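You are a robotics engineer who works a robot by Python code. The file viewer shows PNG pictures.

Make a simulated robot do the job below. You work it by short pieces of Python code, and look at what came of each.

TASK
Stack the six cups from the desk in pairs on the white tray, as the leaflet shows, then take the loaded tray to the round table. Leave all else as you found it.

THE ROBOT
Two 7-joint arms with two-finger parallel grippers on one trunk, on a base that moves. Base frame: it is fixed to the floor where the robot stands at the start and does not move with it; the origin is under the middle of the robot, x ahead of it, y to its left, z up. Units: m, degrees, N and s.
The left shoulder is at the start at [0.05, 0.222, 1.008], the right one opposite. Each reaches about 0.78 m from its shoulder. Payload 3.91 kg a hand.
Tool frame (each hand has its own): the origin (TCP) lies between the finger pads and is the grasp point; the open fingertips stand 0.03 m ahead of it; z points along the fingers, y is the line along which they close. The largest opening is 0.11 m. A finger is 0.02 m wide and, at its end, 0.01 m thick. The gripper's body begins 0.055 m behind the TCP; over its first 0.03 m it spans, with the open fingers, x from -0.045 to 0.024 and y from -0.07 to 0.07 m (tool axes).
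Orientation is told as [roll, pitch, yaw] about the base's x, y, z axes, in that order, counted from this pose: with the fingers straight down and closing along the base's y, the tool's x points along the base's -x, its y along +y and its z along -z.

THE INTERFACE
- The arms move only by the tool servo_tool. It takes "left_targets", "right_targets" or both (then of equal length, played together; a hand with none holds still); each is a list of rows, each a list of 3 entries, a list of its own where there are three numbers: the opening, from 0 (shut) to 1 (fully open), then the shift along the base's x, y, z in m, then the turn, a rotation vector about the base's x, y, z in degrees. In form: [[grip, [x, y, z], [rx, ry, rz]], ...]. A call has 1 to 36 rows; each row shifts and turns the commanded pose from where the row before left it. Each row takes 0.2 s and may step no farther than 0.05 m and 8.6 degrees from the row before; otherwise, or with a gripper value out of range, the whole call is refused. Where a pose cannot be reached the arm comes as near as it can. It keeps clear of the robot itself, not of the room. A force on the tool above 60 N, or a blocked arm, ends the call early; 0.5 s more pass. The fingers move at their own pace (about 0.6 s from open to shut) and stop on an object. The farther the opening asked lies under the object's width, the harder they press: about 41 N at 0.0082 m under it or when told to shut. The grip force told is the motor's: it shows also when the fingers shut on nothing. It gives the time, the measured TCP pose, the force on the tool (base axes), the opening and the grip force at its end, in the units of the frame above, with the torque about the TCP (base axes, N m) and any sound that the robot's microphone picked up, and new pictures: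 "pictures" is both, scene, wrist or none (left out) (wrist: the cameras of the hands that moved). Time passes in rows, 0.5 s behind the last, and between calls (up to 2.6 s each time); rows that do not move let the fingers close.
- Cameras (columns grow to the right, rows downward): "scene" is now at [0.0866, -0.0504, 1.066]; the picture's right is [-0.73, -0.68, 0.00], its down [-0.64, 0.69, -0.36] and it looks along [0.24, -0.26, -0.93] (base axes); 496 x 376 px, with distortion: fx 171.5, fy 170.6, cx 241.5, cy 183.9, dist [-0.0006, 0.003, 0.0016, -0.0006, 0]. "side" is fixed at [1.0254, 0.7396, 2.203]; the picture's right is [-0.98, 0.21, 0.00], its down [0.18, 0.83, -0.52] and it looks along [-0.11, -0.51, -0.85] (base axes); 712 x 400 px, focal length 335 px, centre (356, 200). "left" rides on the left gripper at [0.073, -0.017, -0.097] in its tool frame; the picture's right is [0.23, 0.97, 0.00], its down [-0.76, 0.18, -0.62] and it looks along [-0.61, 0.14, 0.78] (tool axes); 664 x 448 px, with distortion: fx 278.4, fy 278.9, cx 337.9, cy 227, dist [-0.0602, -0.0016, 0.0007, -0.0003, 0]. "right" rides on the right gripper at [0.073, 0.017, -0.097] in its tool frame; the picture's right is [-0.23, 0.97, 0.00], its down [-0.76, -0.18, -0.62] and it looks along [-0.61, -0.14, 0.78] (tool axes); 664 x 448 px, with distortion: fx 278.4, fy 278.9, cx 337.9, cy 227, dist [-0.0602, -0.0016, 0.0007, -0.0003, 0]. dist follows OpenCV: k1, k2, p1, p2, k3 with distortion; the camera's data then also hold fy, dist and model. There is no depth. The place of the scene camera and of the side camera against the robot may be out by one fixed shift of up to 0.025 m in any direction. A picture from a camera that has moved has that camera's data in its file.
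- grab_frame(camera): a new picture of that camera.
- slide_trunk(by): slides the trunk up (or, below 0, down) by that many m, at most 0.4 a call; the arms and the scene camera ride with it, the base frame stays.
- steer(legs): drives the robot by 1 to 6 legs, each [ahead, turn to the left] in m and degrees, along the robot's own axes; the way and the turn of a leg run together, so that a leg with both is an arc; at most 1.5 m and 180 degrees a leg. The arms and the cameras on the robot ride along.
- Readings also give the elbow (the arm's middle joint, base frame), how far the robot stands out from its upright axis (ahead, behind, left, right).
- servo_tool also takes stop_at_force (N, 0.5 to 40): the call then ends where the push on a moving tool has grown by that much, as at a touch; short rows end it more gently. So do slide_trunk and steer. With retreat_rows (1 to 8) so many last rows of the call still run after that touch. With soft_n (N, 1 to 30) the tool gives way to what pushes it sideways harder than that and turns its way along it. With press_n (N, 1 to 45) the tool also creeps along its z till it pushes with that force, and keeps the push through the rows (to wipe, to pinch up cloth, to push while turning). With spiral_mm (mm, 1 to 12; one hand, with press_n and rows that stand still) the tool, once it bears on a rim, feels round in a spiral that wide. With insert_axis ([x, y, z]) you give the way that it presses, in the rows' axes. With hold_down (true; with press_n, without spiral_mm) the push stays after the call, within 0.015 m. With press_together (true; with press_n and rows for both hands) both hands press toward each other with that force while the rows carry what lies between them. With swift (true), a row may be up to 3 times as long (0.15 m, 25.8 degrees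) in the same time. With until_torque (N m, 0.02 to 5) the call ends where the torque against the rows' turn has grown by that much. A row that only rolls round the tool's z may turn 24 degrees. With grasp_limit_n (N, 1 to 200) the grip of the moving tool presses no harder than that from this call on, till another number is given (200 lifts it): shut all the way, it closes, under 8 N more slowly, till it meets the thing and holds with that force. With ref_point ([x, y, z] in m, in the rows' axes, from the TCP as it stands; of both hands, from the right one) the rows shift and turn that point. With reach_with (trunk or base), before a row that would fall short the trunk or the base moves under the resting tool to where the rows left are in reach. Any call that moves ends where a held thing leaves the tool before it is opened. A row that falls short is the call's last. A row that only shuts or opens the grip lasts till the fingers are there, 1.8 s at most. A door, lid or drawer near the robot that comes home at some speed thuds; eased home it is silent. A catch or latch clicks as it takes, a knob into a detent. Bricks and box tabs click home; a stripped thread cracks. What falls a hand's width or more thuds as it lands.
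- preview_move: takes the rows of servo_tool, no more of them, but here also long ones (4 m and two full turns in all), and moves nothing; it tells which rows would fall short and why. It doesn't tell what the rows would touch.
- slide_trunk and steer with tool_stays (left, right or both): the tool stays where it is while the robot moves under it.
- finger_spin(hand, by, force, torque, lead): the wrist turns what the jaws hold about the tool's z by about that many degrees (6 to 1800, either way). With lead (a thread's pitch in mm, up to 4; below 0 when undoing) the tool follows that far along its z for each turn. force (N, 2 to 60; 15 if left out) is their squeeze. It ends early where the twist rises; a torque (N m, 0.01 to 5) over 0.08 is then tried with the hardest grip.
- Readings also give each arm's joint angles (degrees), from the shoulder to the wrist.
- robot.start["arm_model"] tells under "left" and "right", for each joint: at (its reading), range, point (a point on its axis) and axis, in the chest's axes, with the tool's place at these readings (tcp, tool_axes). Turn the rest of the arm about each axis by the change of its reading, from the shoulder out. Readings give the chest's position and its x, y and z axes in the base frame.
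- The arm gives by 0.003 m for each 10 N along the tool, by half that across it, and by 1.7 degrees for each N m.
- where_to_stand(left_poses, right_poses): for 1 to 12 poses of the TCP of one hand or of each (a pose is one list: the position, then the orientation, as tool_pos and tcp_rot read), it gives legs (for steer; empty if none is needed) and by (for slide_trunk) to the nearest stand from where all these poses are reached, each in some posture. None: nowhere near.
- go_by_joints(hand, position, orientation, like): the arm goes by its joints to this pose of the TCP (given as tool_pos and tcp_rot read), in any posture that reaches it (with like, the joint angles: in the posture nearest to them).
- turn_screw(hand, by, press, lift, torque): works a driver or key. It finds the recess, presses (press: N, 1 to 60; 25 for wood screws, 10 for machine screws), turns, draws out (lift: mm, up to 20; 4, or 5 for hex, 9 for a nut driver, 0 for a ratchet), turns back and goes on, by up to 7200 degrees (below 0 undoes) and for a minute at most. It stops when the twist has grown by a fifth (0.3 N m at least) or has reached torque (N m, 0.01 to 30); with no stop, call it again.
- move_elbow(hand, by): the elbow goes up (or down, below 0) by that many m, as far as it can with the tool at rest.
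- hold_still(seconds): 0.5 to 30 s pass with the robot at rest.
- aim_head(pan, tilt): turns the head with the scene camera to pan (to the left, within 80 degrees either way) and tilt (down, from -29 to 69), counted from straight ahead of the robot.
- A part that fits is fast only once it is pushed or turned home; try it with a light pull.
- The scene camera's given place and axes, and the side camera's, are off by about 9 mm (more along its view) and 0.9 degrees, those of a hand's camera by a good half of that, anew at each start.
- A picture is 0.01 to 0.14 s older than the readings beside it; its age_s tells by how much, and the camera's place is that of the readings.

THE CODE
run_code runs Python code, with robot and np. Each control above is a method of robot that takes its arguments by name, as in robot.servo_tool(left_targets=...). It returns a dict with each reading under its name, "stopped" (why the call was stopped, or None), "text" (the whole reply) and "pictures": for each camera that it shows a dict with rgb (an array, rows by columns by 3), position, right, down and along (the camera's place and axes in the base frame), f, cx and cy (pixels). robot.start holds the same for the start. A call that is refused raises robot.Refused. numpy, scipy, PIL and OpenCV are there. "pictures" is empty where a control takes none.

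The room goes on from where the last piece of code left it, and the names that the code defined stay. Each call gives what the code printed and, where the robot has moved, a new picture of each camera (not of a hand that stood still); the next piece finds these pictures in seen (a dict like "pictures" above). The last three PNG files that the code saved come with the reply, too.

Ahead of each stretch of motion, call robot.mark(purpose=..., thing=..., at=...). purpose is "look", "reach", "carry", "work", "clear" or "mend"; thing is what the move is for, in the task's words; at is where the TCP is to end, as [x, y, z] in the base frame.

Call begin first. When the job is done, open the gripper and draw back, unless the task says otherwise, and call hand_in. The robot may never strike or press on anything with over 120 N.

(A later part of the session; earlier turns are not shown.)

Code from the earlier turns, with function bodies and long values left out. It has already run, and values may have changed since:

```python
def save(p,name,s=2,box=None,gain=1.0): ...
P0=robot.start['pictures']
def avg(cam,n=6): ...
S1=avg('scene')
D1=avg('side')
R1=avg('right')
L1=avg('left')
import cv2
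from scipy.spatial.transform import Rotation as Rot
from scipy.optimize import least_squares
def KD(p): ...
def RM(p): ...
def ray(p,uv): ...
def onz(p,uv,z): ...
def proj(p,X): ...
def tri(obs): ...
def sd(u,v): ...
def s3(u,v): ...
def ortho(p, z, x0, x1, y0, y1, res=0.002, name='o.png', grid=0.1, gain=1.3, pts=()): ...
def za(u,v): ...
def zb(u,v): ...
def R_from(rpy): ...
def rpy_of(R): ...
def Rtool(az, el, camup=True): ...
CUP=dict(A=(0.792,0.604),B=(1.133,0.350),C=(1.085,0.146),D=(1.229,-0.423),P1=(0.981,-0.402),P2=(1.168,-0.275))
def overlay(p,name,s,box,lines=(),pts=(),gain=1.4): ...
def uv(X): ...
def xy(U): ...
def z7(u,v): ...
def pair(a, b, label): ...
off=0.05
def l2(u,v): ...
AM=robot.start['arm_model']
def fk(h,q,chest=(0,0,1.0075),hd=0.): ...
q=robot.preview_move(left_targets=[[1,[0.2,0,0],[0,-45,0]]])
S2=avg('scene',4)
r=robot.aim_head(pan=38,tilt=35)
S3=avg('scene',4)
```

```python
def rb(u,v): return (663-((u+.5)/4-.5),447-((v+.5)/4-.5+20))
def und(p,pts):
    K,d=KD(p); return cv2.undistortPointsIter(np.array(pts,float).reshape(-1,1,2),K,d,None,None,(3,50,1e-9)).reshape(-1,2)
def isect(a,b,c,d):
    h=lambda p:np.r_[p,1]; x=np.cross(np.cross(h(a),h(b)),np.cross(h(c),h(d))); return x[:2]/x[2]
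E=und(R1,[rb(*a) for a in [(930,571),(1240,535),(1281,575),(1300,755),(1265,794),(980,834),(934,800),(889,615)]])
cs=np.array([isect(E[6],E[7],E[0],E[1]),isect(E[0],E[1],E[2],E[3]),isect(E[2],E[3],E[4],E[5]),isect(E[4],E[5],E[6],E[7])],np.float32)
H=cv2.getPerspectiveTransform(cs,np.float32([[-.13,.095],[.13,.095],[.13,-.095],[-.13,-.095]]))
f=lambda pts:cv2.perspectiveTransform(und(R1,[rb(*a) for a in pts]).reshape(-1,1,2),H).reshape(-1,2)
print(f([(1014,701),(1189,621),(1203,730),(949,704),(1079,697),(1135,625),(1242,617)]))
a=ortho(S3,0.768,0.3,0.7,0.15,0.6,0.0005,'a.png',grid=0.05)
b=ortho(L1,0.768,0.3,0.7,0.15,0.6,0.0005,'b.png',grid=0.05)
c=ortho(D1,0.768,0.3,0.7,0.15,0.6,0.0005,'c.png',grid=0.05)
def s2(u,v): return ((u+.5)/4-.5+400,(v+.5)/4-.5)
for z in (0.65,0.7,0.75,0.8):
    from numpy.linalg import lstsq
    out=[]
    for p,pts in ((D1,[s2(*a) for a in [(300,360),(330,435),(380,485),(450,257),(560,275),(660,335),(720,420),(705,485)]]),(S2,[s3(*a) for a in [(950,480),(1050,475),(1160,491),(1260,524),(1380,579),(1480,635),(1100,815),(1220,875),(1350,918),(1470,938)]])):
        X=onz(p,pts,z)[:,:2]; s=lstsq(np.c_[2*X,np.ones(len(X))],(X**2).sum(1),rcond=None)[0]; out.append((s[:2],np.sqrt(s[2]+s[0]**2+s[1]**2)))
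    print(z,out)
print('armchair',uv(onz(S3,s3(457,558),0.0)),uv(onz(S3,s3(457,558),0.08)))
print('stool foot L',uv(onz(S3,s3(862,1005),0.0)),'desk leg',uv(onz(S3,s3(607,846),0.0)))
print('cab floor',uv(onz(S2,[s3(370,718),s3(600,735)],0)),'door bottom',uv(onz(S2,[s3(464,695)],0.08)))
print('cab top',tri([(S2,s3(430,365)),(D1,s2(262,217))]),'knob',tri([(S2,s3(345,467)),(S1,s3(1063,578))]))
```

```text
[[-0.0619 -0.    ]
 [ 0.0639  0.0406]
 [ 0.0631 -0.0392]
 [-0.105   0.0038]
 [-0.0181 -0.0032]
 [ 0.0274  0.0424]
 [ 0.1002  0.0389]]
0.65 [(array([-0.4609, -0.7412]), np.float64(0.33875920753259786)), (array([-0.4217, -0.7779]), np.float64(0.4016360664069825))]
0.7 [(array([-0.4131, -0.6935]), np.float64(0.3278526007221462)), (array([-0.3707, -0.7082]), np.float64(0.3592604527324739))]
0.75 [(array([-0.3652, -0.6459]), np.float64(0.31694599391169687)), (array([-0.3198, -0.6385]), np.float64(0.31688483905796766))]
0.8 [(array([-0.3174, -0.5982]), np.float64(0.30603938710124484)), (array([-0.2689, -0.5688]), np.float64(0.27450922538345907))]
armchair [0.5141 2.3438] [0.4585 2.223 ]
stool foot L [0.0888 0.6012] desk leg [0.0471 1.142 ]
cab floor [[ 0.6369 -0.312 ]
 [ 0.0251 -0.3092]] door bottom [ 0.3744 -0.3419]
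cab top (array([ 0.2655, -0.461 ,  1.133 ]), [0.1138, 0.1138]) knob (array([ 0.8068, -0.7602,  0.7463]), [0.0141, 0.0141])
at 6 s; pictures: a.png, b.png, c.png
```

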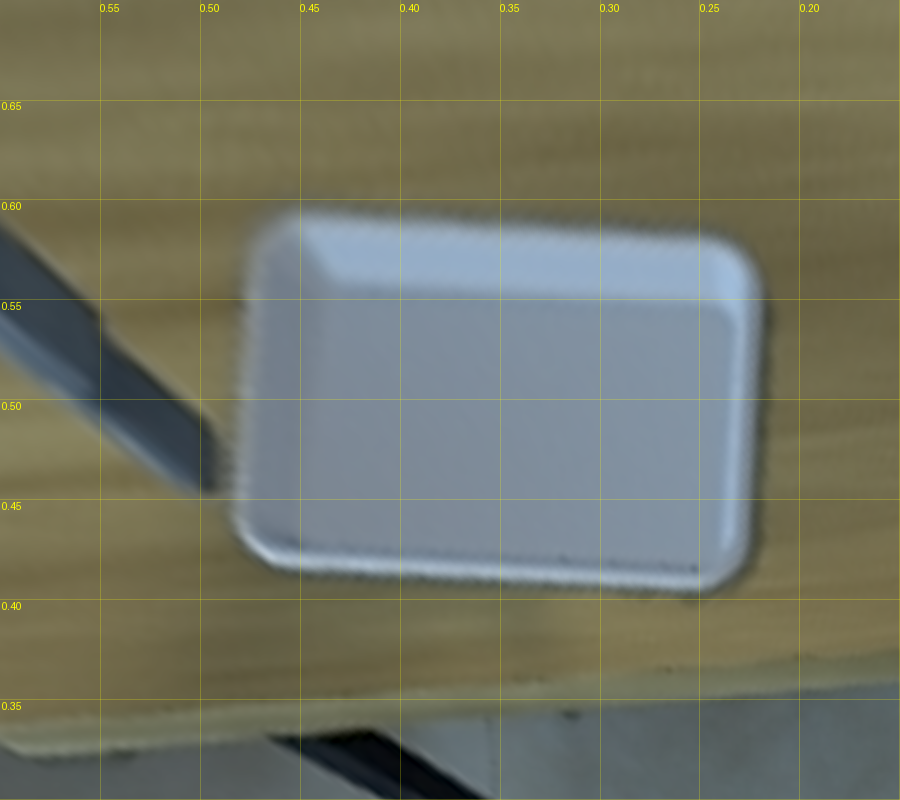

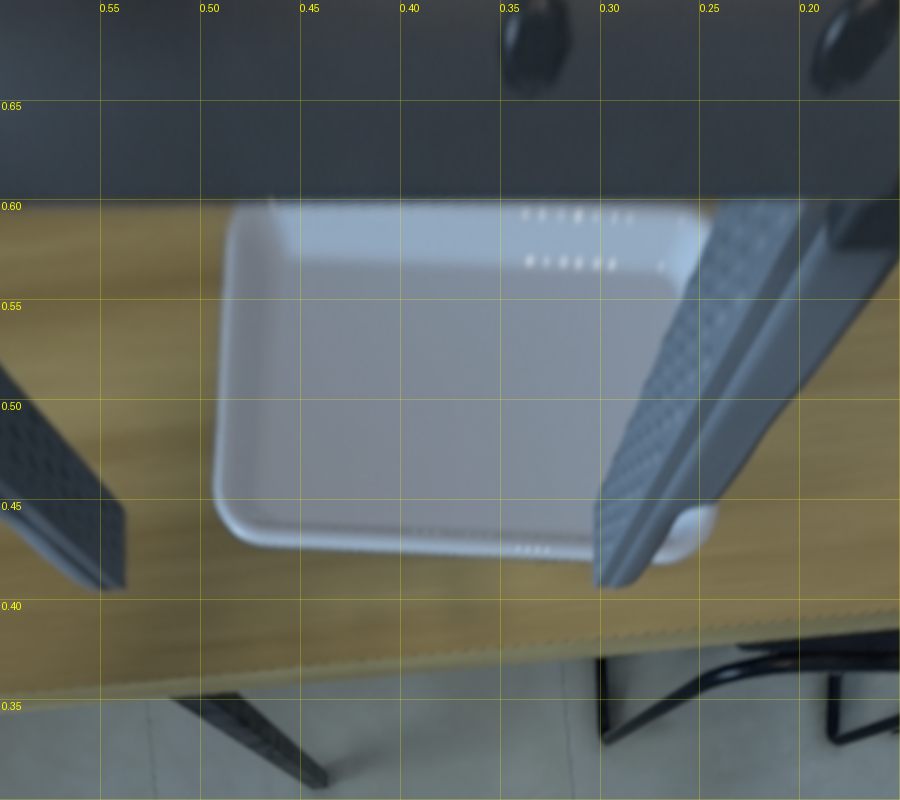

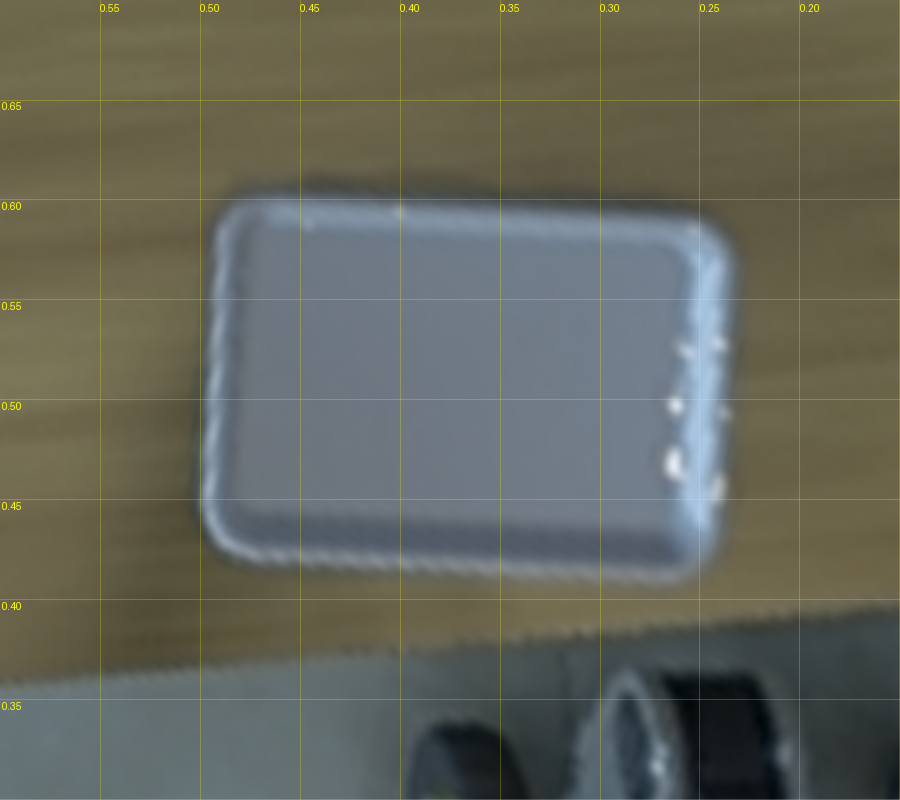

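```python
def pose(r,h): return np.array(r[h+'_tool_pos']),R_from(r[h+'_tcp_rot'])
def finger_lines(p,T,gap):
    L=[]
    for s in (-1,1):
        y=s*gap/2
        L.append([p+T@np.array(a) for a in [(-.01,y,-0.03),(-.01,y,.03),(.01,y,.03),(.01,y,-0.03)]])
        L.append([p+T@np.array(a) for a in [(.01,y,.03),(.01,y+s*.01,.03),(.01,y+s*.01,0.0)]])
    return L
for h,P,n in (('left',L1,'a.png'),('right',R1,'b.png')):
    p,T=pose(robot.start,h)
    print(h,T.T@(P['position']-p),T.T@RM(P))
    overlay(P,n,4,(160,130,520,320),lines=finger_lines(p,T,0.11),gain=1.8)
```

```text
left [ 0.0735 -0.0146 -0.0965] [[ 0.2258 -0.762  -0.6069]
 [ 0.9741  0.1757  0.1418]
 [-0.0015 -0.6233  0.782 ]]
right [ 0.0737  0.017  -0.0978] [[-0.2258 -0.7613 -0.6078]
 [ 0.9742 -0.1767 -0.1408]
 [-0.0002 -0.6238  0.7815]]
at 6 s; pictures: a.png, b.png
```

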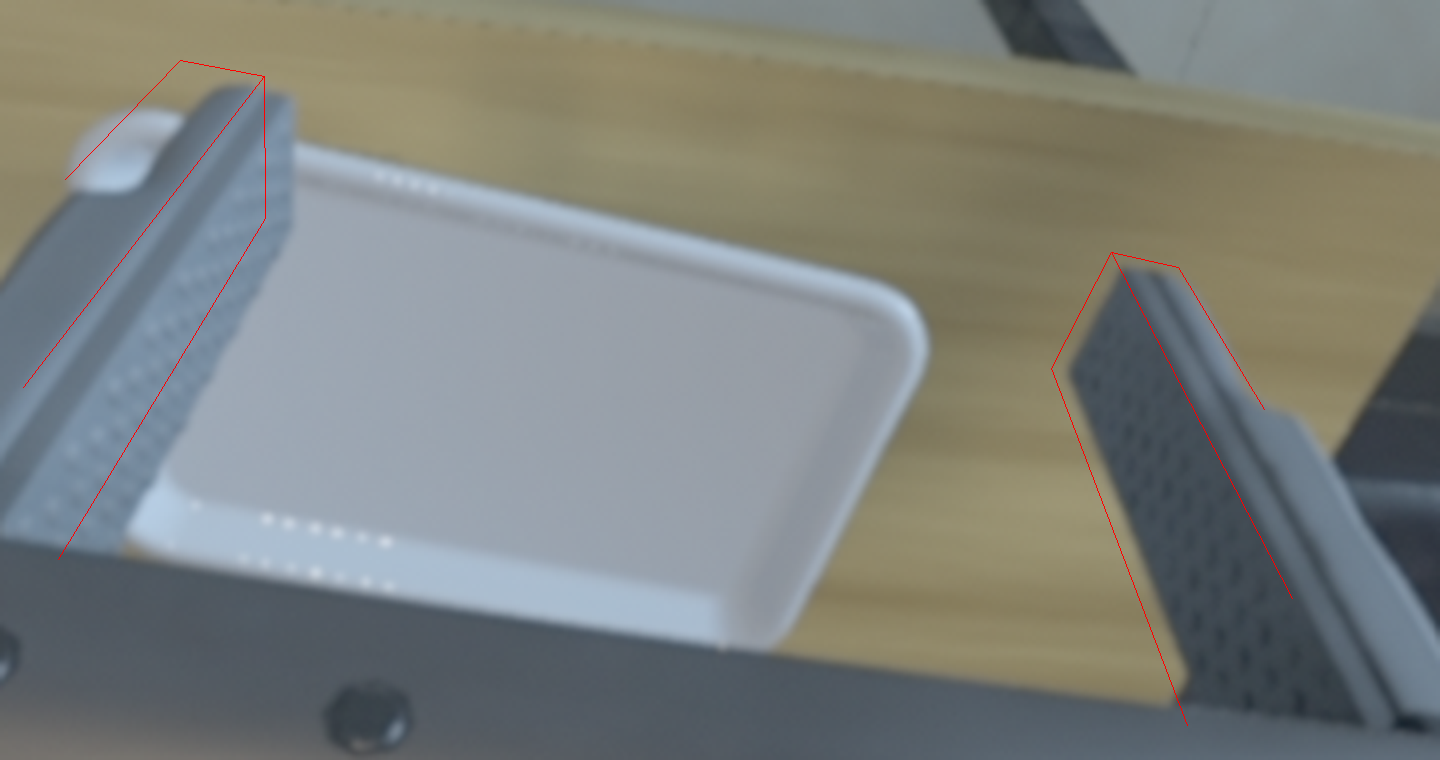

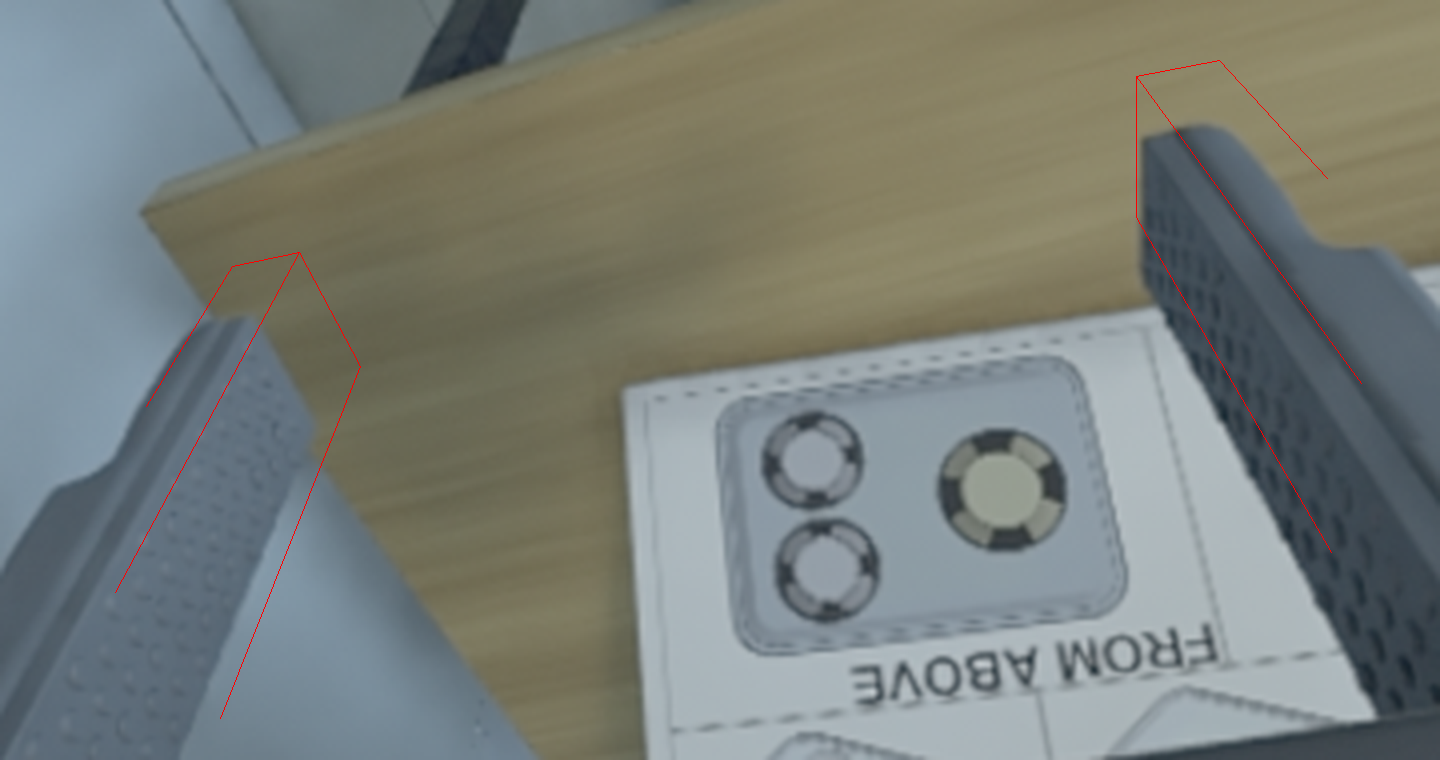

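```python
CAL={k:np.zeros(6) for k in ('scene','side','left','right')}
def corr(p,c):
    q=dict(p); R=RM(p); U,_,Vt=np.linalg.svd(R); R=U@Vt
    R2=R@Rot.from_rotvec(c[:3]).as_matrix()
    q['position']=np.array(p['position'])+R@c[3:]; q['right'],q['down'],q['along']=R2.T
    return q
def cal(p,name): return corr(p,CAL[name])
def toolcam(h):
    s=1 if h=='left' else -1
    R=np.array([[s*0.2258,-0.7616,-0.6074],[0.9742,s*0.1762,s*0.1413],[0,-0.6236,0.7818]])
    p=dict(L1 if h=='left' else R1); p['position']=np.array([0.0734,-s*0.017,-0.0972]); p['right'],p['down'],p['along']=R.T
    return p
def f4(u,v): return ((u+.5)/4-.5+160,(v+.5)/4-.5+130)
FING=[('left',(1,-1),f4(294,96)),('left',(-1,-1),f4(293,222)),('left',(1,1),f4(1121,268)),('left',(-1,1),f4(1070,373)),
      ('right',(1,-1),f4(252,317)),('right',(-1,-1),f4(312,428)),('right',(1,1),f4(1143,138)),('right',(-1,1),f4(1142,277))]
S0=P0['scene']
PTS={ # name: (kind, [(cam, picture, pixel)])
'cR':('desk',[('side',D1,sd(902,73)),('scene',S1,s3(1153,745)),('right',R1,f4(140,212)),('scene',S0,(263,31)),('scene',S2,s3(453,571))]),
'cL':('desk',[('side',D1,sd(1346,917)),('left',L1,l2(1074,342)),('scene',S3,s3(470,564))]),
'h1':('desk',[('side',D1,zb(890,943)),('scene',S1,s3(234,629)),('scene',S3,s3(797,459))]),
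'h2':('desk',[('side',D1,zb(438,1091)),('scene',S1,s3(293,569)),('scene',S3,s3(838,427))]),
'cFR':('desk',[('side',D1,sd(49,275))]),
'lBL':('free',[('side',D1,sd(927,431)),('scene',S1,((106+.5)/10-.5+185,(1018+.5)/10-.5+140)),('right',R1,rb(343,958)),('scene',S0,(50.2,112.3)),('scene',S3,s3(1066,682)),('left',L1,l2(113,476))]),
'lBR':('free',[('scene',S1,((1322+.5)/10-.5+185,(887+.5)/10-.5+140)),('right',R1,rb(1393,803)),('scene',S0,(197,34.5)),('scene',S2,s3(235,651))]),
'lTR':('free',[('side',D1,sd(749,47)),('scene',S1,((1232+.5)/10-.5+185,(66+.5)/10-.5+140))]),
'lTL':('free',[('side',D1,sd(820,320)),('scene',S1,((60+.5)/10-.5+185,(90+.5)/10-.5+140)),('right',R1,rb(30,116)),('scene',S3,s3(1224,370))]),
'legL':('floor',[('scene',S3,s3(608,845)),('left',L1,l2(778,167))]),
'stL':('free',[('scene',S3,s3(862,1001)),('left',L1,l2(456,149))]),
'stR':('free',[('scene',S1,s3(877,1080)),('left',L1,l2(195,98))]),
}
def bundle(verbose=True):
    names=list(PTS); cams=list(CAL)
    X0=[]
    for n in names:
        k,ob=PTS[n]
        X0.append(tri([(p,a) for c,p,a in ob])[0] if (len(ob)>1 and k=='free') else onz(ob[0][1],ob[0][2],0.75 if k!='floor' else 0))
    def res(x,lab=False):
        C={c:x[6*i:6*i+6] for i,c in enumerate(cams)}; zd,pw,tz=x[24:27]; X=x[27:].reshape(-1,3); r=[];L=[]
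        for c in cams:
            sr,st_=(0.012,0.009) if c in('scene','side') else (0.007,0.005)
            r+=list(C[c][:3]/sr)+list(C[c][3:]/st_)
        r+=[(pw-0.0095)/0.0005,(tz-0.03)/0.001,(zd-ZD[0])/ZD[1]]
        for h,(sx,sy),a in FING:
            e=proj(corr(toolcam(h),C[h]),[sx*pw,sy*0.055,tz])-a; r+=list(e/0.8); L.append((h,e))
        for n,Xi in zip(names,X):
            k,ob=PTS[n]
            if k=='desk': r.append((Xi[2]-zd)/0.0005)
            if k=='floor': r.append(Xi[2]/0.002)
            for c,p,a in ob:
                e=proj(corr(p,C[c]),Xi)-a; r+=list(e/(0.7 if c in('scene','side') else 1.2)); L.append((n+' '+c,e))
        return L if lab else np.array(r)
    s=least_squares(res,np.r_[np.zeros(24),0.75,0.0095,0.03,np.ravel(X0)],loss='soft_l1',x_scale=0.01)
    for i,c in enumerate(cams): CAL[c]=s.x[6*i:6*i+6]; print(c,np.degrees(CAL[c][:3]),CAL[c][3:])
    print('zd,pw,tz',s.x[24:27])
    out=dict(zip(names,s.x[27:].reshape(-1,3)))
    if verbose:
        for n in names: print(n,out[n])
        print([(l,np.round(e,1).tolist()) for l,e in res(s.x,True) if np.abs(e).max()>1.0])
    return out
ZD=(0.75,0.01)
W=bundle()
print(np.linalg.norm(W['cR']-W['cL']),np.linalg.norm(W['cR']-W['cFR']))
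```

```text
scene [ 0.1741  0.7146 -0.8711] [-0.0057 -0.0063  0.0036]
side [ 0.1332 -0.5028 -0.1203] [0.0052 0.0057 0.0117]
left [ 0.0063 -0.6309 -0.1475] [ 0.0017 -0.0006 -0.0025]
right [-0.3763 -0.3434 -0.0778] [ 0.004  -0.0092  0.0083]
zd,pw,tz [0.7492 0.0093 0.0291]
cR [ 0.4681 -0.5509  0.7492]
cL [0.3538 0.6441 0.7491]
h1 [0.8844 0.4942 0.7492]
h2 [1.0738 0.5123 0.7492]
cFR [ 1.6672 -0.442   0.7492]
lBL [0.6041 0.0269 0.7539]
lBR [ 0.5862 -0.3916  0.7562]
lTR [ 0.7356 -0.3958  1.0154]
lTL [0.7515 0.0212 1.015 ]
legL [ 0.4206  0.5889 -0.    ]
stL [0.5047 0.0568 0.0348]
stR [ 0.4944 -0.356   0.0637]
[('cL scene', [-0.2, -1.1]), ('lBL scene', [-0.7, -1.5]), ('lTL side', [0.8, 3.0])]
1.20047776084341 1.2039912294258661
at 6 s; pictures: none, as the robot has not moved
```

```python
ZT=0.7495
O=W['cR'][:2].copy(); e=W['cL'][:2]-O; th=np.arctan2(-e[0],e[1]); print('desk angle',np.degrees(th))
Rd=np.array([[np.cos(th),-np.sin(th)],[np.sin(th),np.cos(th)]])
Dc=cal(D1,'side'); S1c=cal(S1,'scene'); S2c=cal(S2,'scene'); S3c=cal(S3,'scene'); L1c=cal(L1,'left'); R1c=cal(R1,'right')
DIM=dict(pl=[0.0365,0.0235,0.083],pa=[0.0435,0.029,0.115])
def circ(c,r,z,n=48):
    t=np.linspace(0,2*np.pi,n+1); return np.c_[c[0]+r*np.cos(t),c[1]+r*np.sin(t),np.full(n+1,z)]
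def cuplines(c,k,z0=None):
    z0=ZT if z0 is None else z0; d=DIM[k]
    return [circ(c,d[0],z0+d[2]),circ(c,d[1],z0)]
kind=lambda n:'pa' if n[0]=='P' else 'pl'
for n,a in dict(P1=za(680,148),P2=za(345,403),D=za(208,232),C=zb(245,182),B=zb(202,665),A=zb(1193,1138)).items():
    CUP[n]=onz(Dc,a,ZT+DIM[kind(n)][2])[:2]; print(n,CUP[n],uv(CUP[n]))
LL=[l for n in CUP for l in cuplines(CUP[n],kind(n))]
overlay(Dc,'a.png',10,(250,135,345,205),LL)
overlay(Dc,'b.png',8,(290,235,430,370),LL)
overlay(S3c,'c.png',10,(225,115,375,170),LL)
```

```text
desk angle 5.464614125489244
P1 [ 0.9912 -0.3995] [0.5351 0.1009]
P2 [ 1.1748 -0.2743] [0.7298 0.208 ]
D [ 1.2375 -0.4228] [0.7781 0.0543]
C [1.0905 0.146 ] [0.686  0.6344]
B [1.1368 0.3485] [0.7513 0.8316]
A [0.7977 0.5992] [0.4376 1.1135]
at 6 s; pictures: a.png, b.png, c.png
```

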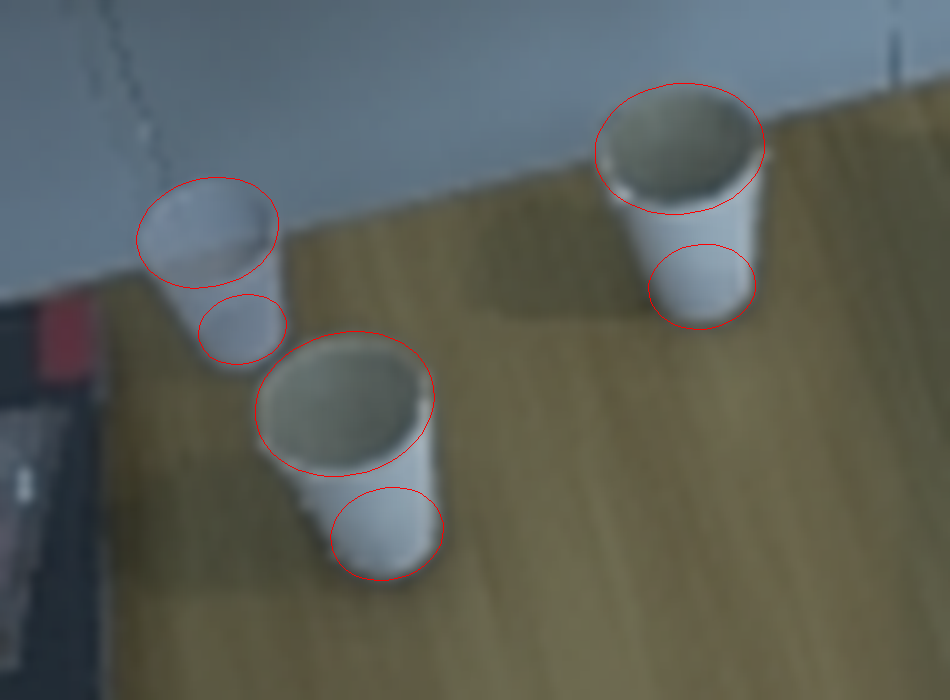

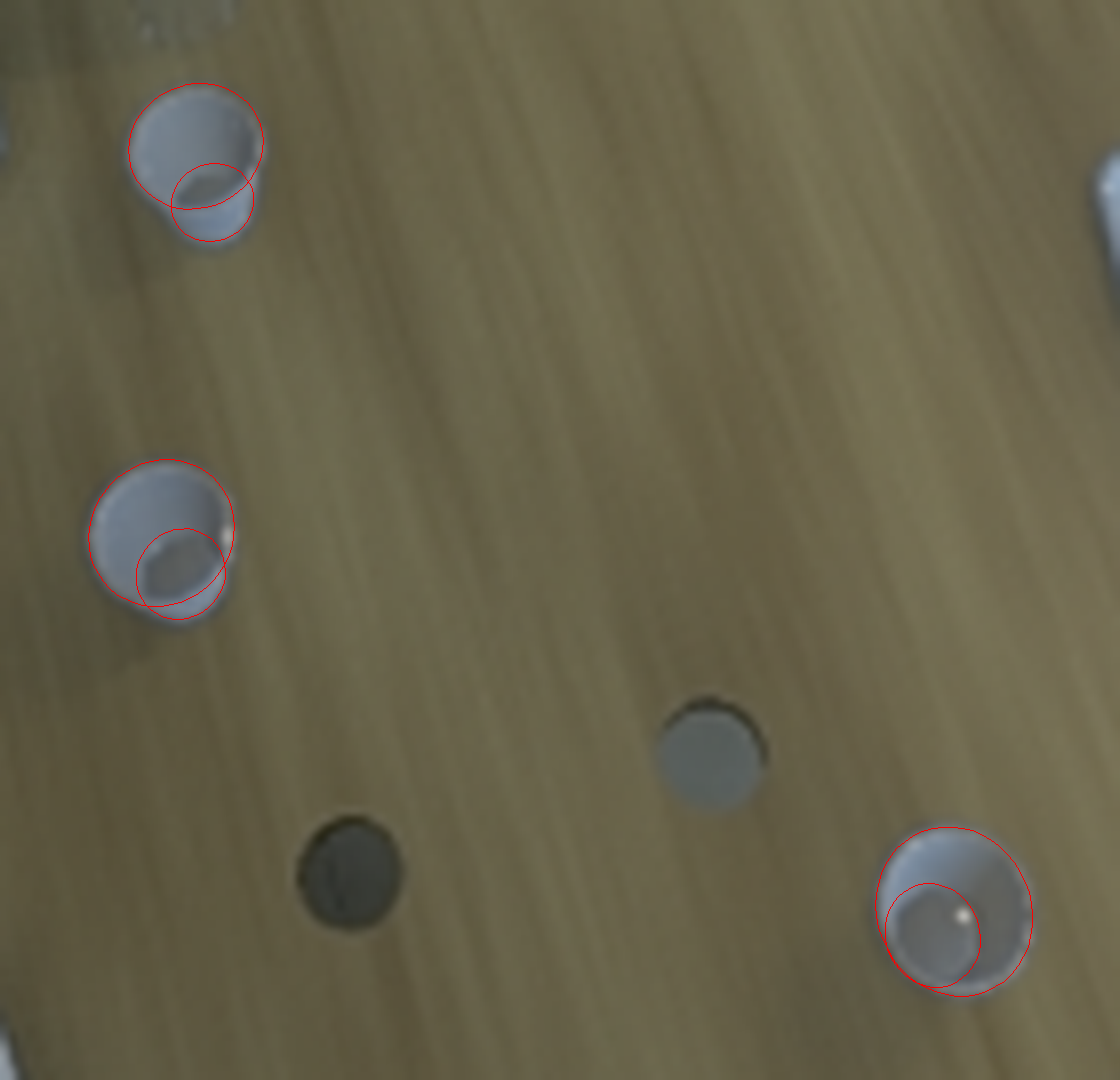

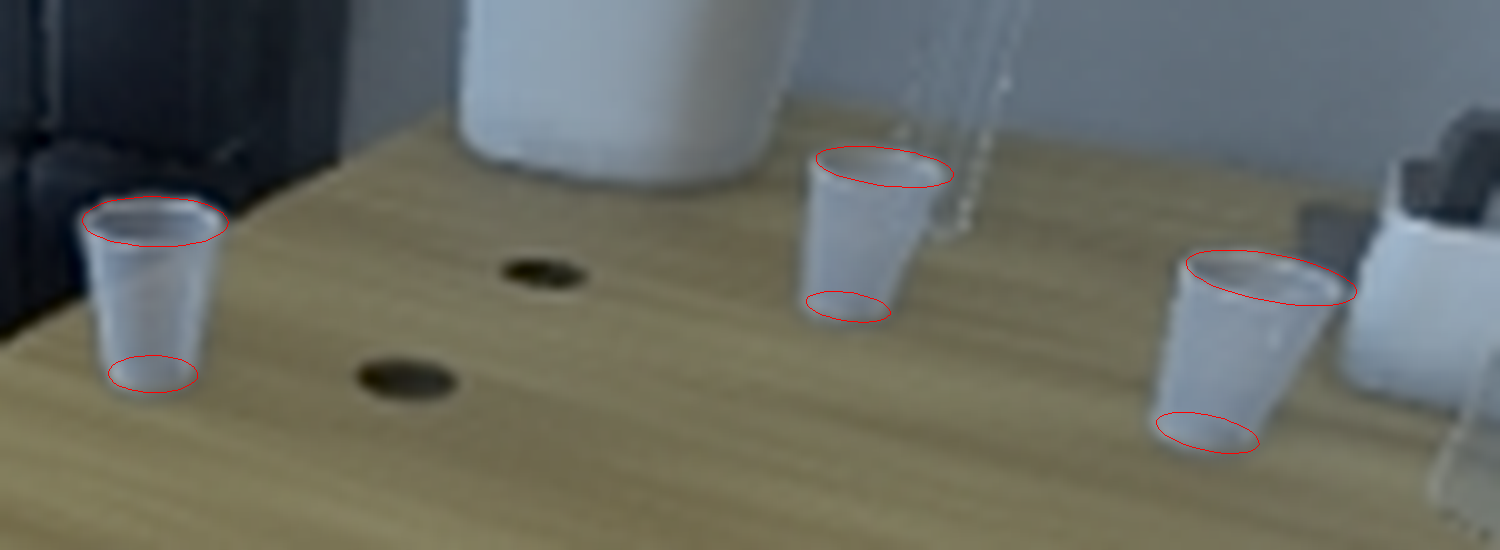

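```python
g=robot.grab_frame(camera='side'); print([k for k in g.keys()]); print(g['text'][:600])
cur=r
print(cur['text'])
DIM=dict(pl=[0.037,0.025,0.086],pa=[0.0428,0.028,0.113])
TH=np.degrees(th)
print('leaflet',[uv(W[k]) for k in ('lBL','lBR','lTR','lTL')])
print('legR',uv(onz(S1c,[s3(938,1050),(170+(968+.5)/7-.5,230+(800+.5)/7-.5),(170+(996+.5)/7-.5,230+(846+.5)/7-.5),(170+(1022+.5)/7-.5,230+(838+.5)/7-.5)],0)),'legL',uv(W['legL']))
print('stool',uv(W['stL']),uv(W['stR']))
print('cab floor',uv(onz(S2c,[s3(370,718),s3(600,735)],0)),uv(onz(Dc,[s2(100,620),s2(330,565)],0)))
print('cab top edge',uv(onz(S2c,[s3(100,357),s3(430,372),s3(950,392),s3(1300,408)],0.92)),uv(onz(Dc,[s2(10,275),s2(260,220),s2(630,140)],0.92)))
for z in (0.85,0.9,0.95): print(z,uv(onz(S2c,[s3(430,365)],z)),uv(onz(Dc,[(361,76)],z)))
print('counter',uv(onz(Dc,[s2(1045,640),s2(1240,780)],0.1)),'shelf',uv(onz(Dc,[s2(1060,290),s2(865,125)],0.9)))
for p,pts in ((Dc,[s2(*a) for a in [(300,360),(330,435),(380,485),(450,257),(560,275),(660,335),(720,420),(705,485)]]),(S2c,[s3(*a) for a in [(950,480),(1050,475),(1160,491),(1260,524),(1380,579),(1480,635),(1100,815),(1220,875),(1350,918),(1470,938)]])):
  for z in (0.72,0.735,0.75):
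    X=onz(p,pts,z)[:,:2]; s=lstsq(np.c_[2*X,np.ones(len(X))],(X**2).sum(1),rcond=None)[0]; print(z,s[:2],uv(s[:2]),np.sqrt(s[2]+s[0]**2+s[1]**2))
print('bottle',uv(onz(Dc,sd(530,497),0.75)),tri([(Dc,sd(511,415)),(S3c,s3(1190,372))]))
print('start',uv([0,0]))
```

```text
['stopped', 'text', 'taken', 'pictures']
taken
time: 5.7
left_tool_pos: [0.3396, 0.3973, 0.9436]
left_tcp_rot: [0.0, 0.0, 0.1]
left_force: [-0.4, -0.6, -0.4]
left_moment: [0.05, 0.0, 0.0]
left_finger_gap: 0.1099
left_grasp_force: 0.1
left_joint angles: [-1.8, 108.1, 14.2, 112.0, 111.4, -94.1, 25.4]
left_elbow: [0.0718, 0.5024, 1.1057]
right_tool_pos: [0.388, -0.3086, 1.0288]
right_tcp_rot: [0.0, 0.0, 0.0]
right_force: [-0.7, 0.3, 0.5]
right_moment: [-0.01, 0.02, -0.02]
right_finger_gap: 0.1101
right_grasp_force: 0.2
right_joint angles: [-23.3, 127.6, 42.2, 99.8, -54.0, 95.6, -147.2]
right_elbow: [0.1406, -0.4527, 1.177]
trunk travel left (down, up): [-0.25, 0.232]
robot x, y, heading: [-0.0009, -0.0013, -0.0]
stands out: [0.435, 0.293, 0.573, 0.524]
chest position: [0.0004, -0.0, 1.0075]
chest axes: [[1.0, 0.0, 0.0], [0.0, 1.0, 0.0], [0.0, 0.0, 1.0]]
head pan, tilt: [38.0, 35.0]
leaflet [array([0.1904, 0.5622]), array([0.1327, 0.1473]), array([0.2811, 0.1289]), array([0.3366, 0.5425])]
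legR [[0.0634 0.0479]
 [0.0902 0.055 ]
 [0.0616 0.0522]
 [0.0597 0.0307]] legL [0.0613 1.1392]
stool [0.0943 0.6014] [0.0447 0.1915]
cab floor [[ 0.6004 -0.312 ]
 [-0.001  -0.315 ]] [[-0.3949 -0.3098]
 [-0.9252 -0.3   ]]
cab top edge [[ 0.5894 -0.2332]
 [ 0.1033 -0.2308]
 [-0.6063 -0.2421]
 [-1.0427 -0.2389]] [[-0.08   -0.2993]
 [-0.487  -0.3039]
 [-1.138  -0.3081]]
0.85 [ 0.2849 -0.5111] [ 0.1427 -0.3931]
0.9 [ 0.1689 -0.335 ] [ 0.1624 -0.3325]
0.95 [ 0.0529 -0.1589] [ 0.1822 -0.2719]
counter [[-2.0923  0.368 ]
 [-2.1869  0.7399]] shelf [[-1.5416  0.178 ]
 [-1.5524 -0.2509]]
0.72 [-0.3666 -0.6742] [-0.8427 -0.0433] 0.31921045461365305
0.735 [-0.3525 -0.6598] [-0.8272 -0.0303] 0.31595330285329587
0.75 [-0.3383 -0.6454] [-0.8118 -0.0172] 0.3126961510929365
0.72 [-0.3776 -0.7102] [-0.857  -0.0781] 0.360494070095476
0.735 [-0.3612 -0.6886] [-0.8386 -0.0581] 0.3472082191779547
0.75 [-0.3447 -0.6669] [-0.8202 -0.0381] 0.33392236826042987
bottle [0.6729 0.5017] (array([1.0868, 0.0168, 0.9467]), [0.0043, 0.0043])
start [-0.4135  0.593 ]
at 6 s; pictures: none, as the robot has not moved
```

```python
from scipy.interpolate import CubicSpline, PchipInterpolator
from scipy.spatial.transform import Slerp, RotationSpline
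def Rz(d): return Rot.from_euler('z',d,degrees=True).as_matrix()
def U3(u,v,z): return np.r_[xy([u,v]),z]
def base(r=None):
    b=(r or cur)['robot x, y, heading']; return np.r_[uv(b[:2]),b[2]-TH]
def show(r,hands=('left','right')):
    print('t',r['time'],'stopped',r['stopped'],'base(desk)',base(r),'chest z',r['chest position'][2],'out',r['stands out'])
    for h in hands:
        p,T=pose(r,h); z=T[:,2]
        print(' ',h,'xyz',p,'uv',uv(p),'az,el',np.round([np.degrees(np.arctan2(z[1],z[0]))-TH,np.degrees(np.arcsin(-z[2]))],1),'ytilt %.1f'%np.degrees(np.arcsin(T[2,1])),'gap',r[h+'_finger_gap'],'grip',r[h+'_grasp_force'],'F',r[h+'_force'])
        print('     q',r[h+'_joint angles'],'elbow uvz',np.r_[uv(r[h+'_elbow']),r[h+'_elbow'][2]])
    known=set(robot.start.keys())
    for k in r:
        if k not in known: print('  **',k,r[k])
def Rd_(az,el): return Rtool(az+TH,el)
def path(wps,n=None,v=0.04,w=7.5):
    # wps: list of (p,R); smooth spline, eased ends; returns poses per row
    P=np.array([a for a,b in wps]); Rs=Rot.from_matrix(np.array([b for a,b in wps]))
    seg=[max(np.linalg.norm(P[i+1]-P[i])/v,np.degrees((Rs[i+1]*Rs[i].inv()).magnitude())/w,1e-3) for i in range(len(P)-1)]
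    s=np.r_[0,np.cumsum(seg)]
    fp=PchipInterpolator(s,P) if len(P)>2 else (lambda t:P[0]+np.outer(t/s[-1],P[1]-P[0]))
    fr=Slerp(s,Rs)
    m=n or max(2,int(np.ceil(s[-1]))+2)
    while True:
        k=min(2,(m-1)//2); wgt=np.ones(m)
        for i in range(k): wgt[i]=wgt[-1-i]=(i+1)/(k+1)
        t=np.clip(np.r_[0,np.cumsum(wgt)]/wgt.sum()*s[-1],0,s[-1]); PP=fp(t); RR=fr(t)
        if n or (np.linalg.norm(np.diff(PP,axis=0),axis=1).max()<0.0495 and np.degrees((RR[1:]*RR[:-1].inv()).magnitude()).max()<8.5): break
        m+=1
    return PP,RR
def rows(PR,g):
    PP,RR=PR; m=len(PP)-1
    G=np.full(m,g) if np.isscalar(g) else np.linspace(g[0],g[1],m+1)[1:]
    return [[float(G[i]),(PP[i+1]-PP[i]).tolist(),np.degrees((RR[i+1]*RR[i].inv()).as_rotvec()).tolist()] for i in range(m)]
def ik(h,q,p,T,chest,hd,it=30):
    q=np.array(q,float); rg=np.array(AM[h]['range'])
    for _ in range(it):
        a,B,P,A=fk(h,q,chest,hd); e=np.r_[p-a,0.2*Rot.from_matrix(T@B.T).as_rotvec()]
        if np.linalg.norm(e)<3e-4: break
        J=np.r_[np.cross(A,a-P).T,0.2*A.T]
        dq=J.T@np.linalg.solve(J@J.T+1e-4*np.eye(6),e); dq*=min(1,0.2/np.abs(dq).max())
        q=np.clip(q+np.degrees(dq),rg[:,0],rg[:,1])
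    return q,np.linalg.norm(e)
def obst():
    a,b,c,d=[W[k] for k in ('lBL','lBR','lTR','lTL')]
    s,t=np.meshgrid(np.linspace(0,1,40),np.linspace(0,1,30)); s=s.ravel()[:,None]; t=t.ravel()[:,None]
    ob={'leaflet':(a*(1-s)+b*s)*(1-t)+(d*(1-s)+c*s)*t}
    ob['bottle']=np.vstack([circ([1.089,0.014],0.034 if z<0.9 else 0.02,z,16) for z in np.arange(0.76,0.96,0.015)])
    return ob
OB=obst()
def hand_pts(p,T,h,gap=0.11):
    L=[(x,y,z) for x in (-.045,-.01,.024) for y in np.linspace(-.075,.075,7) for z in (-.055,-.085,-.11)]
    L+=[(x,s*(gap/2+e),z) for x in (-.01,.01) for s in (-1,1) for e in (0,.015) for z in (.03,0,-.03)]
    L+=[(0.078+dx,(-.017 if h=='left' else .017)+dy,-.105+dz) for dx in (-.025,.025) for dy in (-.025,.025) for dz in (-.03,.02)]
    return p+np.array(L)@T.T
from scipy.spatial import cKDTree
def clear(h,q,chest,hd,ob=None):
    a,B,P,A=fk(h,q,chest,hd); out={}
    arm=np.vstack([np.linspace(P[1],P[3],12),np.linspace(P[3],P[5],12),np.linspace(P[5],a-0.11*B[:,2],4)])
    hp=hand_pts(a,B,h)
    for k,X in (ob or OB).items():
        tr=cKDTree(X); out[k]=min(tr.query(arm)[0].min()-0.05,tr.query(hp)[0].min())
    out['cab']=min(uv(arm)[:,1].min()-0.05,uv(hp)[:,1].min())+0.32
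    return out
def sim(h,q,PR,stand,zc=1.0075,every=4):
    chest=np.r_[xy(stand[:2]),zc]; hd=stand[2]+TH; mn={}
    for i,(p,Rr) in enumerate(zip(*PR)):
        q,e=ik(h,q,p,Rr.as_matrix(),chest,hd); c=clear(h,q,chest,hd)
        for k in c: mn[k]=min(mn.get(k,9),c[k])
        if i%every==0 or i==len(PR[0])-1:
            E=fk(h,q,chest,hd)[2][3]; print('  ',i,np.round(q),'err %.3f'%e,'elb',np.r_[uv(E),E[2]].round(2),{k:round(float(x),3) for k,x in c.items()})
    print('  min',{k:round(float(x),3) for k,x in mn.items()}); return q
def carry_pose(p,T,s0,s1):
    R=Rz(s1[2]-s0[2]); return np.r_[xy(s1[:2]),0]+R@(p-np.r_[xy(s0[:2]),0]),R@T
SF=np.array([-0.04,0.885,-14.]); dF=np.array([np.cos(np.radians(-14)),np.sin(np.radians(-14))])
SI=np.r_[SF[:2]-0.27*dF,-14.]; print(SI)
def grasp(c,k,az,el,z0=None,d=0.013,ahead=0.010):
    T=Rd_(az,el); z0=ZT if z0 is None else z0
    return np.r_[c[:2],z0+DIM[k][2]-d]-ahead*T[:,2],T
GB=grasp(CUP['B'],'pl',-20,30); GC=grasp(CUP['C'],'pl',-4,30)
for h,G,sg in (('left',GB,1),('right',GC,1)):
    a=carry_pose(*pose(cur,h),base(),SI); b=carry_pose(G[0]+[0,0,0.07],G[1],SF,SI)
    for sg in (1,-1):
        mid=((a[0]+b[0])/2+[0,0,0.02], Rot.from_rotvec(np.radians(30)*np.array([np.sin(np.radians(-9)),-np.cos(np.radians(-9)),0])).as_matrix()@Rz(90*sg)@a[1])
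        print(h,sg); PR=path([a,mid,b]); q=sim(h,cur[h+'_joint angles'],PR,SI)
        q=sim(h,q,path([(G[0]+[0,0,0.07],G[1]),G]),SF)
```

```text
[ -0.302    0.9503 -14.    ]
left 1
   0 [ -2. 108.  14. 112. 112. -94.  25.] err 0.000 elb [-0.11  1.42  1.11] {'leaflet': 0.639, 'bottle': 0.82, 'cab': 1.424}
   4 [-13. 116.  20. 107. 117. -80.  45.] err 0.000 elb [-0.09  1.4   1.14] {'leaflet': 0.595, 'bottle': 0.768, 'cab': 1.424}
   8 [-23. 126.  24. 104. 120. -61.  74.] err 0.000 elb [-0.06  1.36  1.17] {'leaflet': 0.542, 'bottle': 0.687, 'cab': 1.401}
   12 [-31. 141.  24.  99. 120. -45. 109.] err 0.000 elb [-0.02  1.3   1.2 ] {'leaflet': 0.472, 'bottle': 0.616, 'cab': 1.327}
   16 [-43. 147.  32.  88. 114. -38. 143.] err 0.001 elb [0.02 1.26 1.18] {'leaflet': 0.422, 'bottle': 0.562, 'cab': 1.283}
   20 [-60. 147.  48.  76.  98. -33. 172.] err 0.019 elb [0.06 1.24 1.12] {'leaflet': 0.402, 'bottle': 0.51, 'cab': 1.263}
   24 [-66. 147.  94.  76.  47. -60. 172.] err 0.331 elb [0.07 1.24 1.11] {'leaflet': 0.413, 'bottle': 0.516, 'cab': 1.22}
   27 [ -66.  147.  121.  122.  -16. -115.  172.] err 0.697 elb [0.06 1.24 1.12] {'leaflet': 0.575, 'bottle': 0.813, 'cab': 1.26}
  min {'leaflet': 0.397, 'bottle': 0.479, 'cab': 1.22}
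   0 [ -66.  147.  120.  122.  -21. -115.  172.] err 0.713 elb [0.32 1.18 1.12] {'leaflet': 0.42, 'bottle': 0.609, 'cab': 1.196}
   4 [ -66.  147.  112.  122.  -31. -115.  172.] err 0.760 elb [0.33 1.17 1.12] {'leaflet': 0.384, 'bottle': 0.581, 'cab': 1.174}
  min {'leaflet': 0.384, 'bottle': 0.581, 'cab': 1.174}
left -1
   0 [ -2. 108.  14. 112. 112. -94.  25.] err 0.000 elb [-0.11  1.42  1.11] {'leaflet': 0.639, 'bottle': 0.82, 'cab': 1.424}
   4 [-17. 119.  24. 110. 111. -82.  10.] err 0.000 elb [-0.08  1.39  1.15] {'leaflet': 0.59, 'bottle': 0.779, 'cab': 1.424}
   8 [-29. 128.  33. 106. 106. -69. -11.] err 0.000 elb [-0.04  1.35  1.17] {'leaflet': 0.545, 'bottle': 0.727, 'cab': 1.398}
   12 [-40. 135.  40.  99. 101. -58. -35.] err 0.000 elb [-0.    1.31  1.17] {'leaflet': 0.515, 'bottle': 0.634, 'cab': 1.378}
   16 [-49. 144.  43.  90.  95. -49. -56.] err 0.000 elb [0.03 1.26 1.16] {'leaflet': 0.434, 'bottle': 0.539, 'cab': 1.297}
   20 [-66. 147.  62.  78.  73. -52. -76.] err 0.015 elb [0.07 1.24 1.1 ] {'leaflet': 0.38, 'bottle': 0.466, 'cab': 1.243}
   24 [-66. 147.  57.  67.  65. -38. -95.] err 0.132 elb [0.07 1.24 1.1 ] {'leaflet': 0.429, 'bottle': 0.479, 'cab': 1.288}
   28 [ -66.  147.   54.   59.   60.  -26. -108.] err 0.221 elb [0.07 1.24 1.1 ] {'leaflet': 0.475, 'bottle': 0.501, 'cab': 1.325}
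  min {'leaflet': 0.38, 'bottle': 0.466, 'cab': 1.243}
   0 [ -66.  147.   54.   59.   60.  -26. -108.] err 0.221 elb [0.33 1.17 1.1 ] {'leaflet': 0.507, 'bottle': 0.419, 'cab': 1.26}
   4 [-66. 147.  46.  61.  40. -22. -83.] err 0.261 elb [0.33 1.18 1.1 ] {'leaflet': 0.513, 'bottle': 0.423, 'cab': 1.272}
  min {'leaflet': 0.507, 'bottle': 0.419, 'cab': 1.26}
right 1
   0 [ -23.  128.   42.  100.  -54.   96. -147.] err 0.000 elb [-0.27  0.48  1.18] {'leaflet': 0.271, 'bottle': 0.614, 'cab': 0.751}
   4 [ -31.  135.   47.   97.  -60.   89. -164.] err 0.000 elb [-0.24  0.5   1.19] {'leaflet': 0.216, 'bottle': 0.567, 'cab': 0.767}
   8 [ -59.  135.   82.   94.  -85.   96. -172.] err 0.036 elb [-0.17  0.48  1.12] {'leaflet': 0.142, 'bottle': 0.488, 'cab': 0.753}
   12 [ -62.  140.   79.   90.  -91.   82. -172.] err 0.129 elb [-0.14  0.5   1.12] {'leaflet': 0.081, 'bottle': 0.421, 'cab': 0.771}
   16 [ -58.  147.   63.   83.  -93.   63. -172.] err 0.222 elb [-0.12  0.53  1.14] {'leaflet': 0.026, 'bottle': 0.362, 'cab': 0.795}
   20 [ -52.  147.   39.   83.  -99.   39. -172.] err 0.327 elb [-0.14  0.52  1.15] {'leaflet': 0.003, 'bottle': 0.334, 'cab': 0.784}
   24 [ -52.  147.   15.   90. -144.   25. -172.] err 0.371 elb [-0.14  0.52  1.15] {'leaflet': 0.002, 'bottle': 0.356, 'cab': 0.696}
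   28 [ -60.  147.   14.   87. -164.   34. -172.] err 0.423 elb [-0.12  0.51  1.12] {'leaflet': 0.005, 'bottle': 0.354, 'cab': 0.675}
  min {'leaflet': 0.002, 'bottle': 0.334, 'cab': 0.675}
   0 [ -60.  147.   14.   87. -164.   34. -172.] err 0.423 elb [0.14 0.45 1.12] {'leaflet': -0.04, 'bottle': 0.148, 'cab': 0.61}
   4 [ -66.  147.   17.   83. -164.   41. -172.] err 0.431 elb [0.15 0.45 1.09] {'leaflet': -0.039, 'bottle': 0.152, 'cab': 0.605}
  min {'leaflet': -0.046, 'bottle': 0.148, 'cab': 0.605}
right -1
   0 [ -23.  128.   42.  100.  -54.   96. -147.] err 0.000 elb [-0.27  0.48  1.18] {'leaflet': 0.271, 'bottle': 0.614, 'cab': 0.751}
   4 [ -27.  132.   42.   97.  -52.   84. -128.] err 0.000 elb [-0.25  0.49  1.19] {'leaflet': 0.215, 'bottle': 0.558, 'cab': 0.762}
   8 [-30. 140.  39.  95. -53.  68. -99.] err 0.000 elb [-0.22  0.51  1.2 ] {'leaflet': 0.146, 'bottle': 0.481, 'cab': 0.783}
   12 [-38. 147.  43.  91. -63.  57. -62.] err 0.001 elb [-0.18  0.54  1.2 ] {'leaflet': 0.088, 'bottle': 0.412, 'cab': 0.805}
   16 [-58. 147.  64.  83. -84.  60. -28.] err 0.006 elb [-0.13  0.53  1.14] {'leaflet': 0.05, 'bottle': 0.353, 'cab': 0.796}
   20 [-66. 147.  68.  74. -94.  47.   1.] err 0.066 elb [-0.11  0.52  1.11] {'leaflet': 0.005, 'bottle': 0.302, 'cab': 0.792}
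   24 [ -66.  147.   60.   67. -111.   32.   47.] err 0.183 elb [-0.11  0.52  1.1 ] {'leaflet': 0.009, 'bottle': 0.286, 'cab': 0.784}
   27 [ -66.  147.   58.   65. -128.   30.   79.] err 0.253 elb [-0.11  0.52  1.1 ] {'leaflet': 0.005, 'bottle': 0.264, 'cab': 0.744}
  min {'leaflet': 0.005, 'bottle': 0.264, 'cab': 0.744}
   0 [ -66.  147.   58.   65. -128.   30.   79.] err 0.253 elb [0.15 0.46 1.1 ] {'leaflet': 0.02, 'bottle': 0.046, 'cab': 0.678}
   4 [ -66.  147.   51.   67. -145.   28.  100.] err 0.290 elb [0.15 0.45 1.1 ] {'leaflet': -0.003, 'bottle': 0.027, 'cab': 0.666}
  min {'leaflet': -0.003, 'bottle': 0.027, 'cab': 0.666}
at 6 s; pictures: none, as the robot has not moved
```

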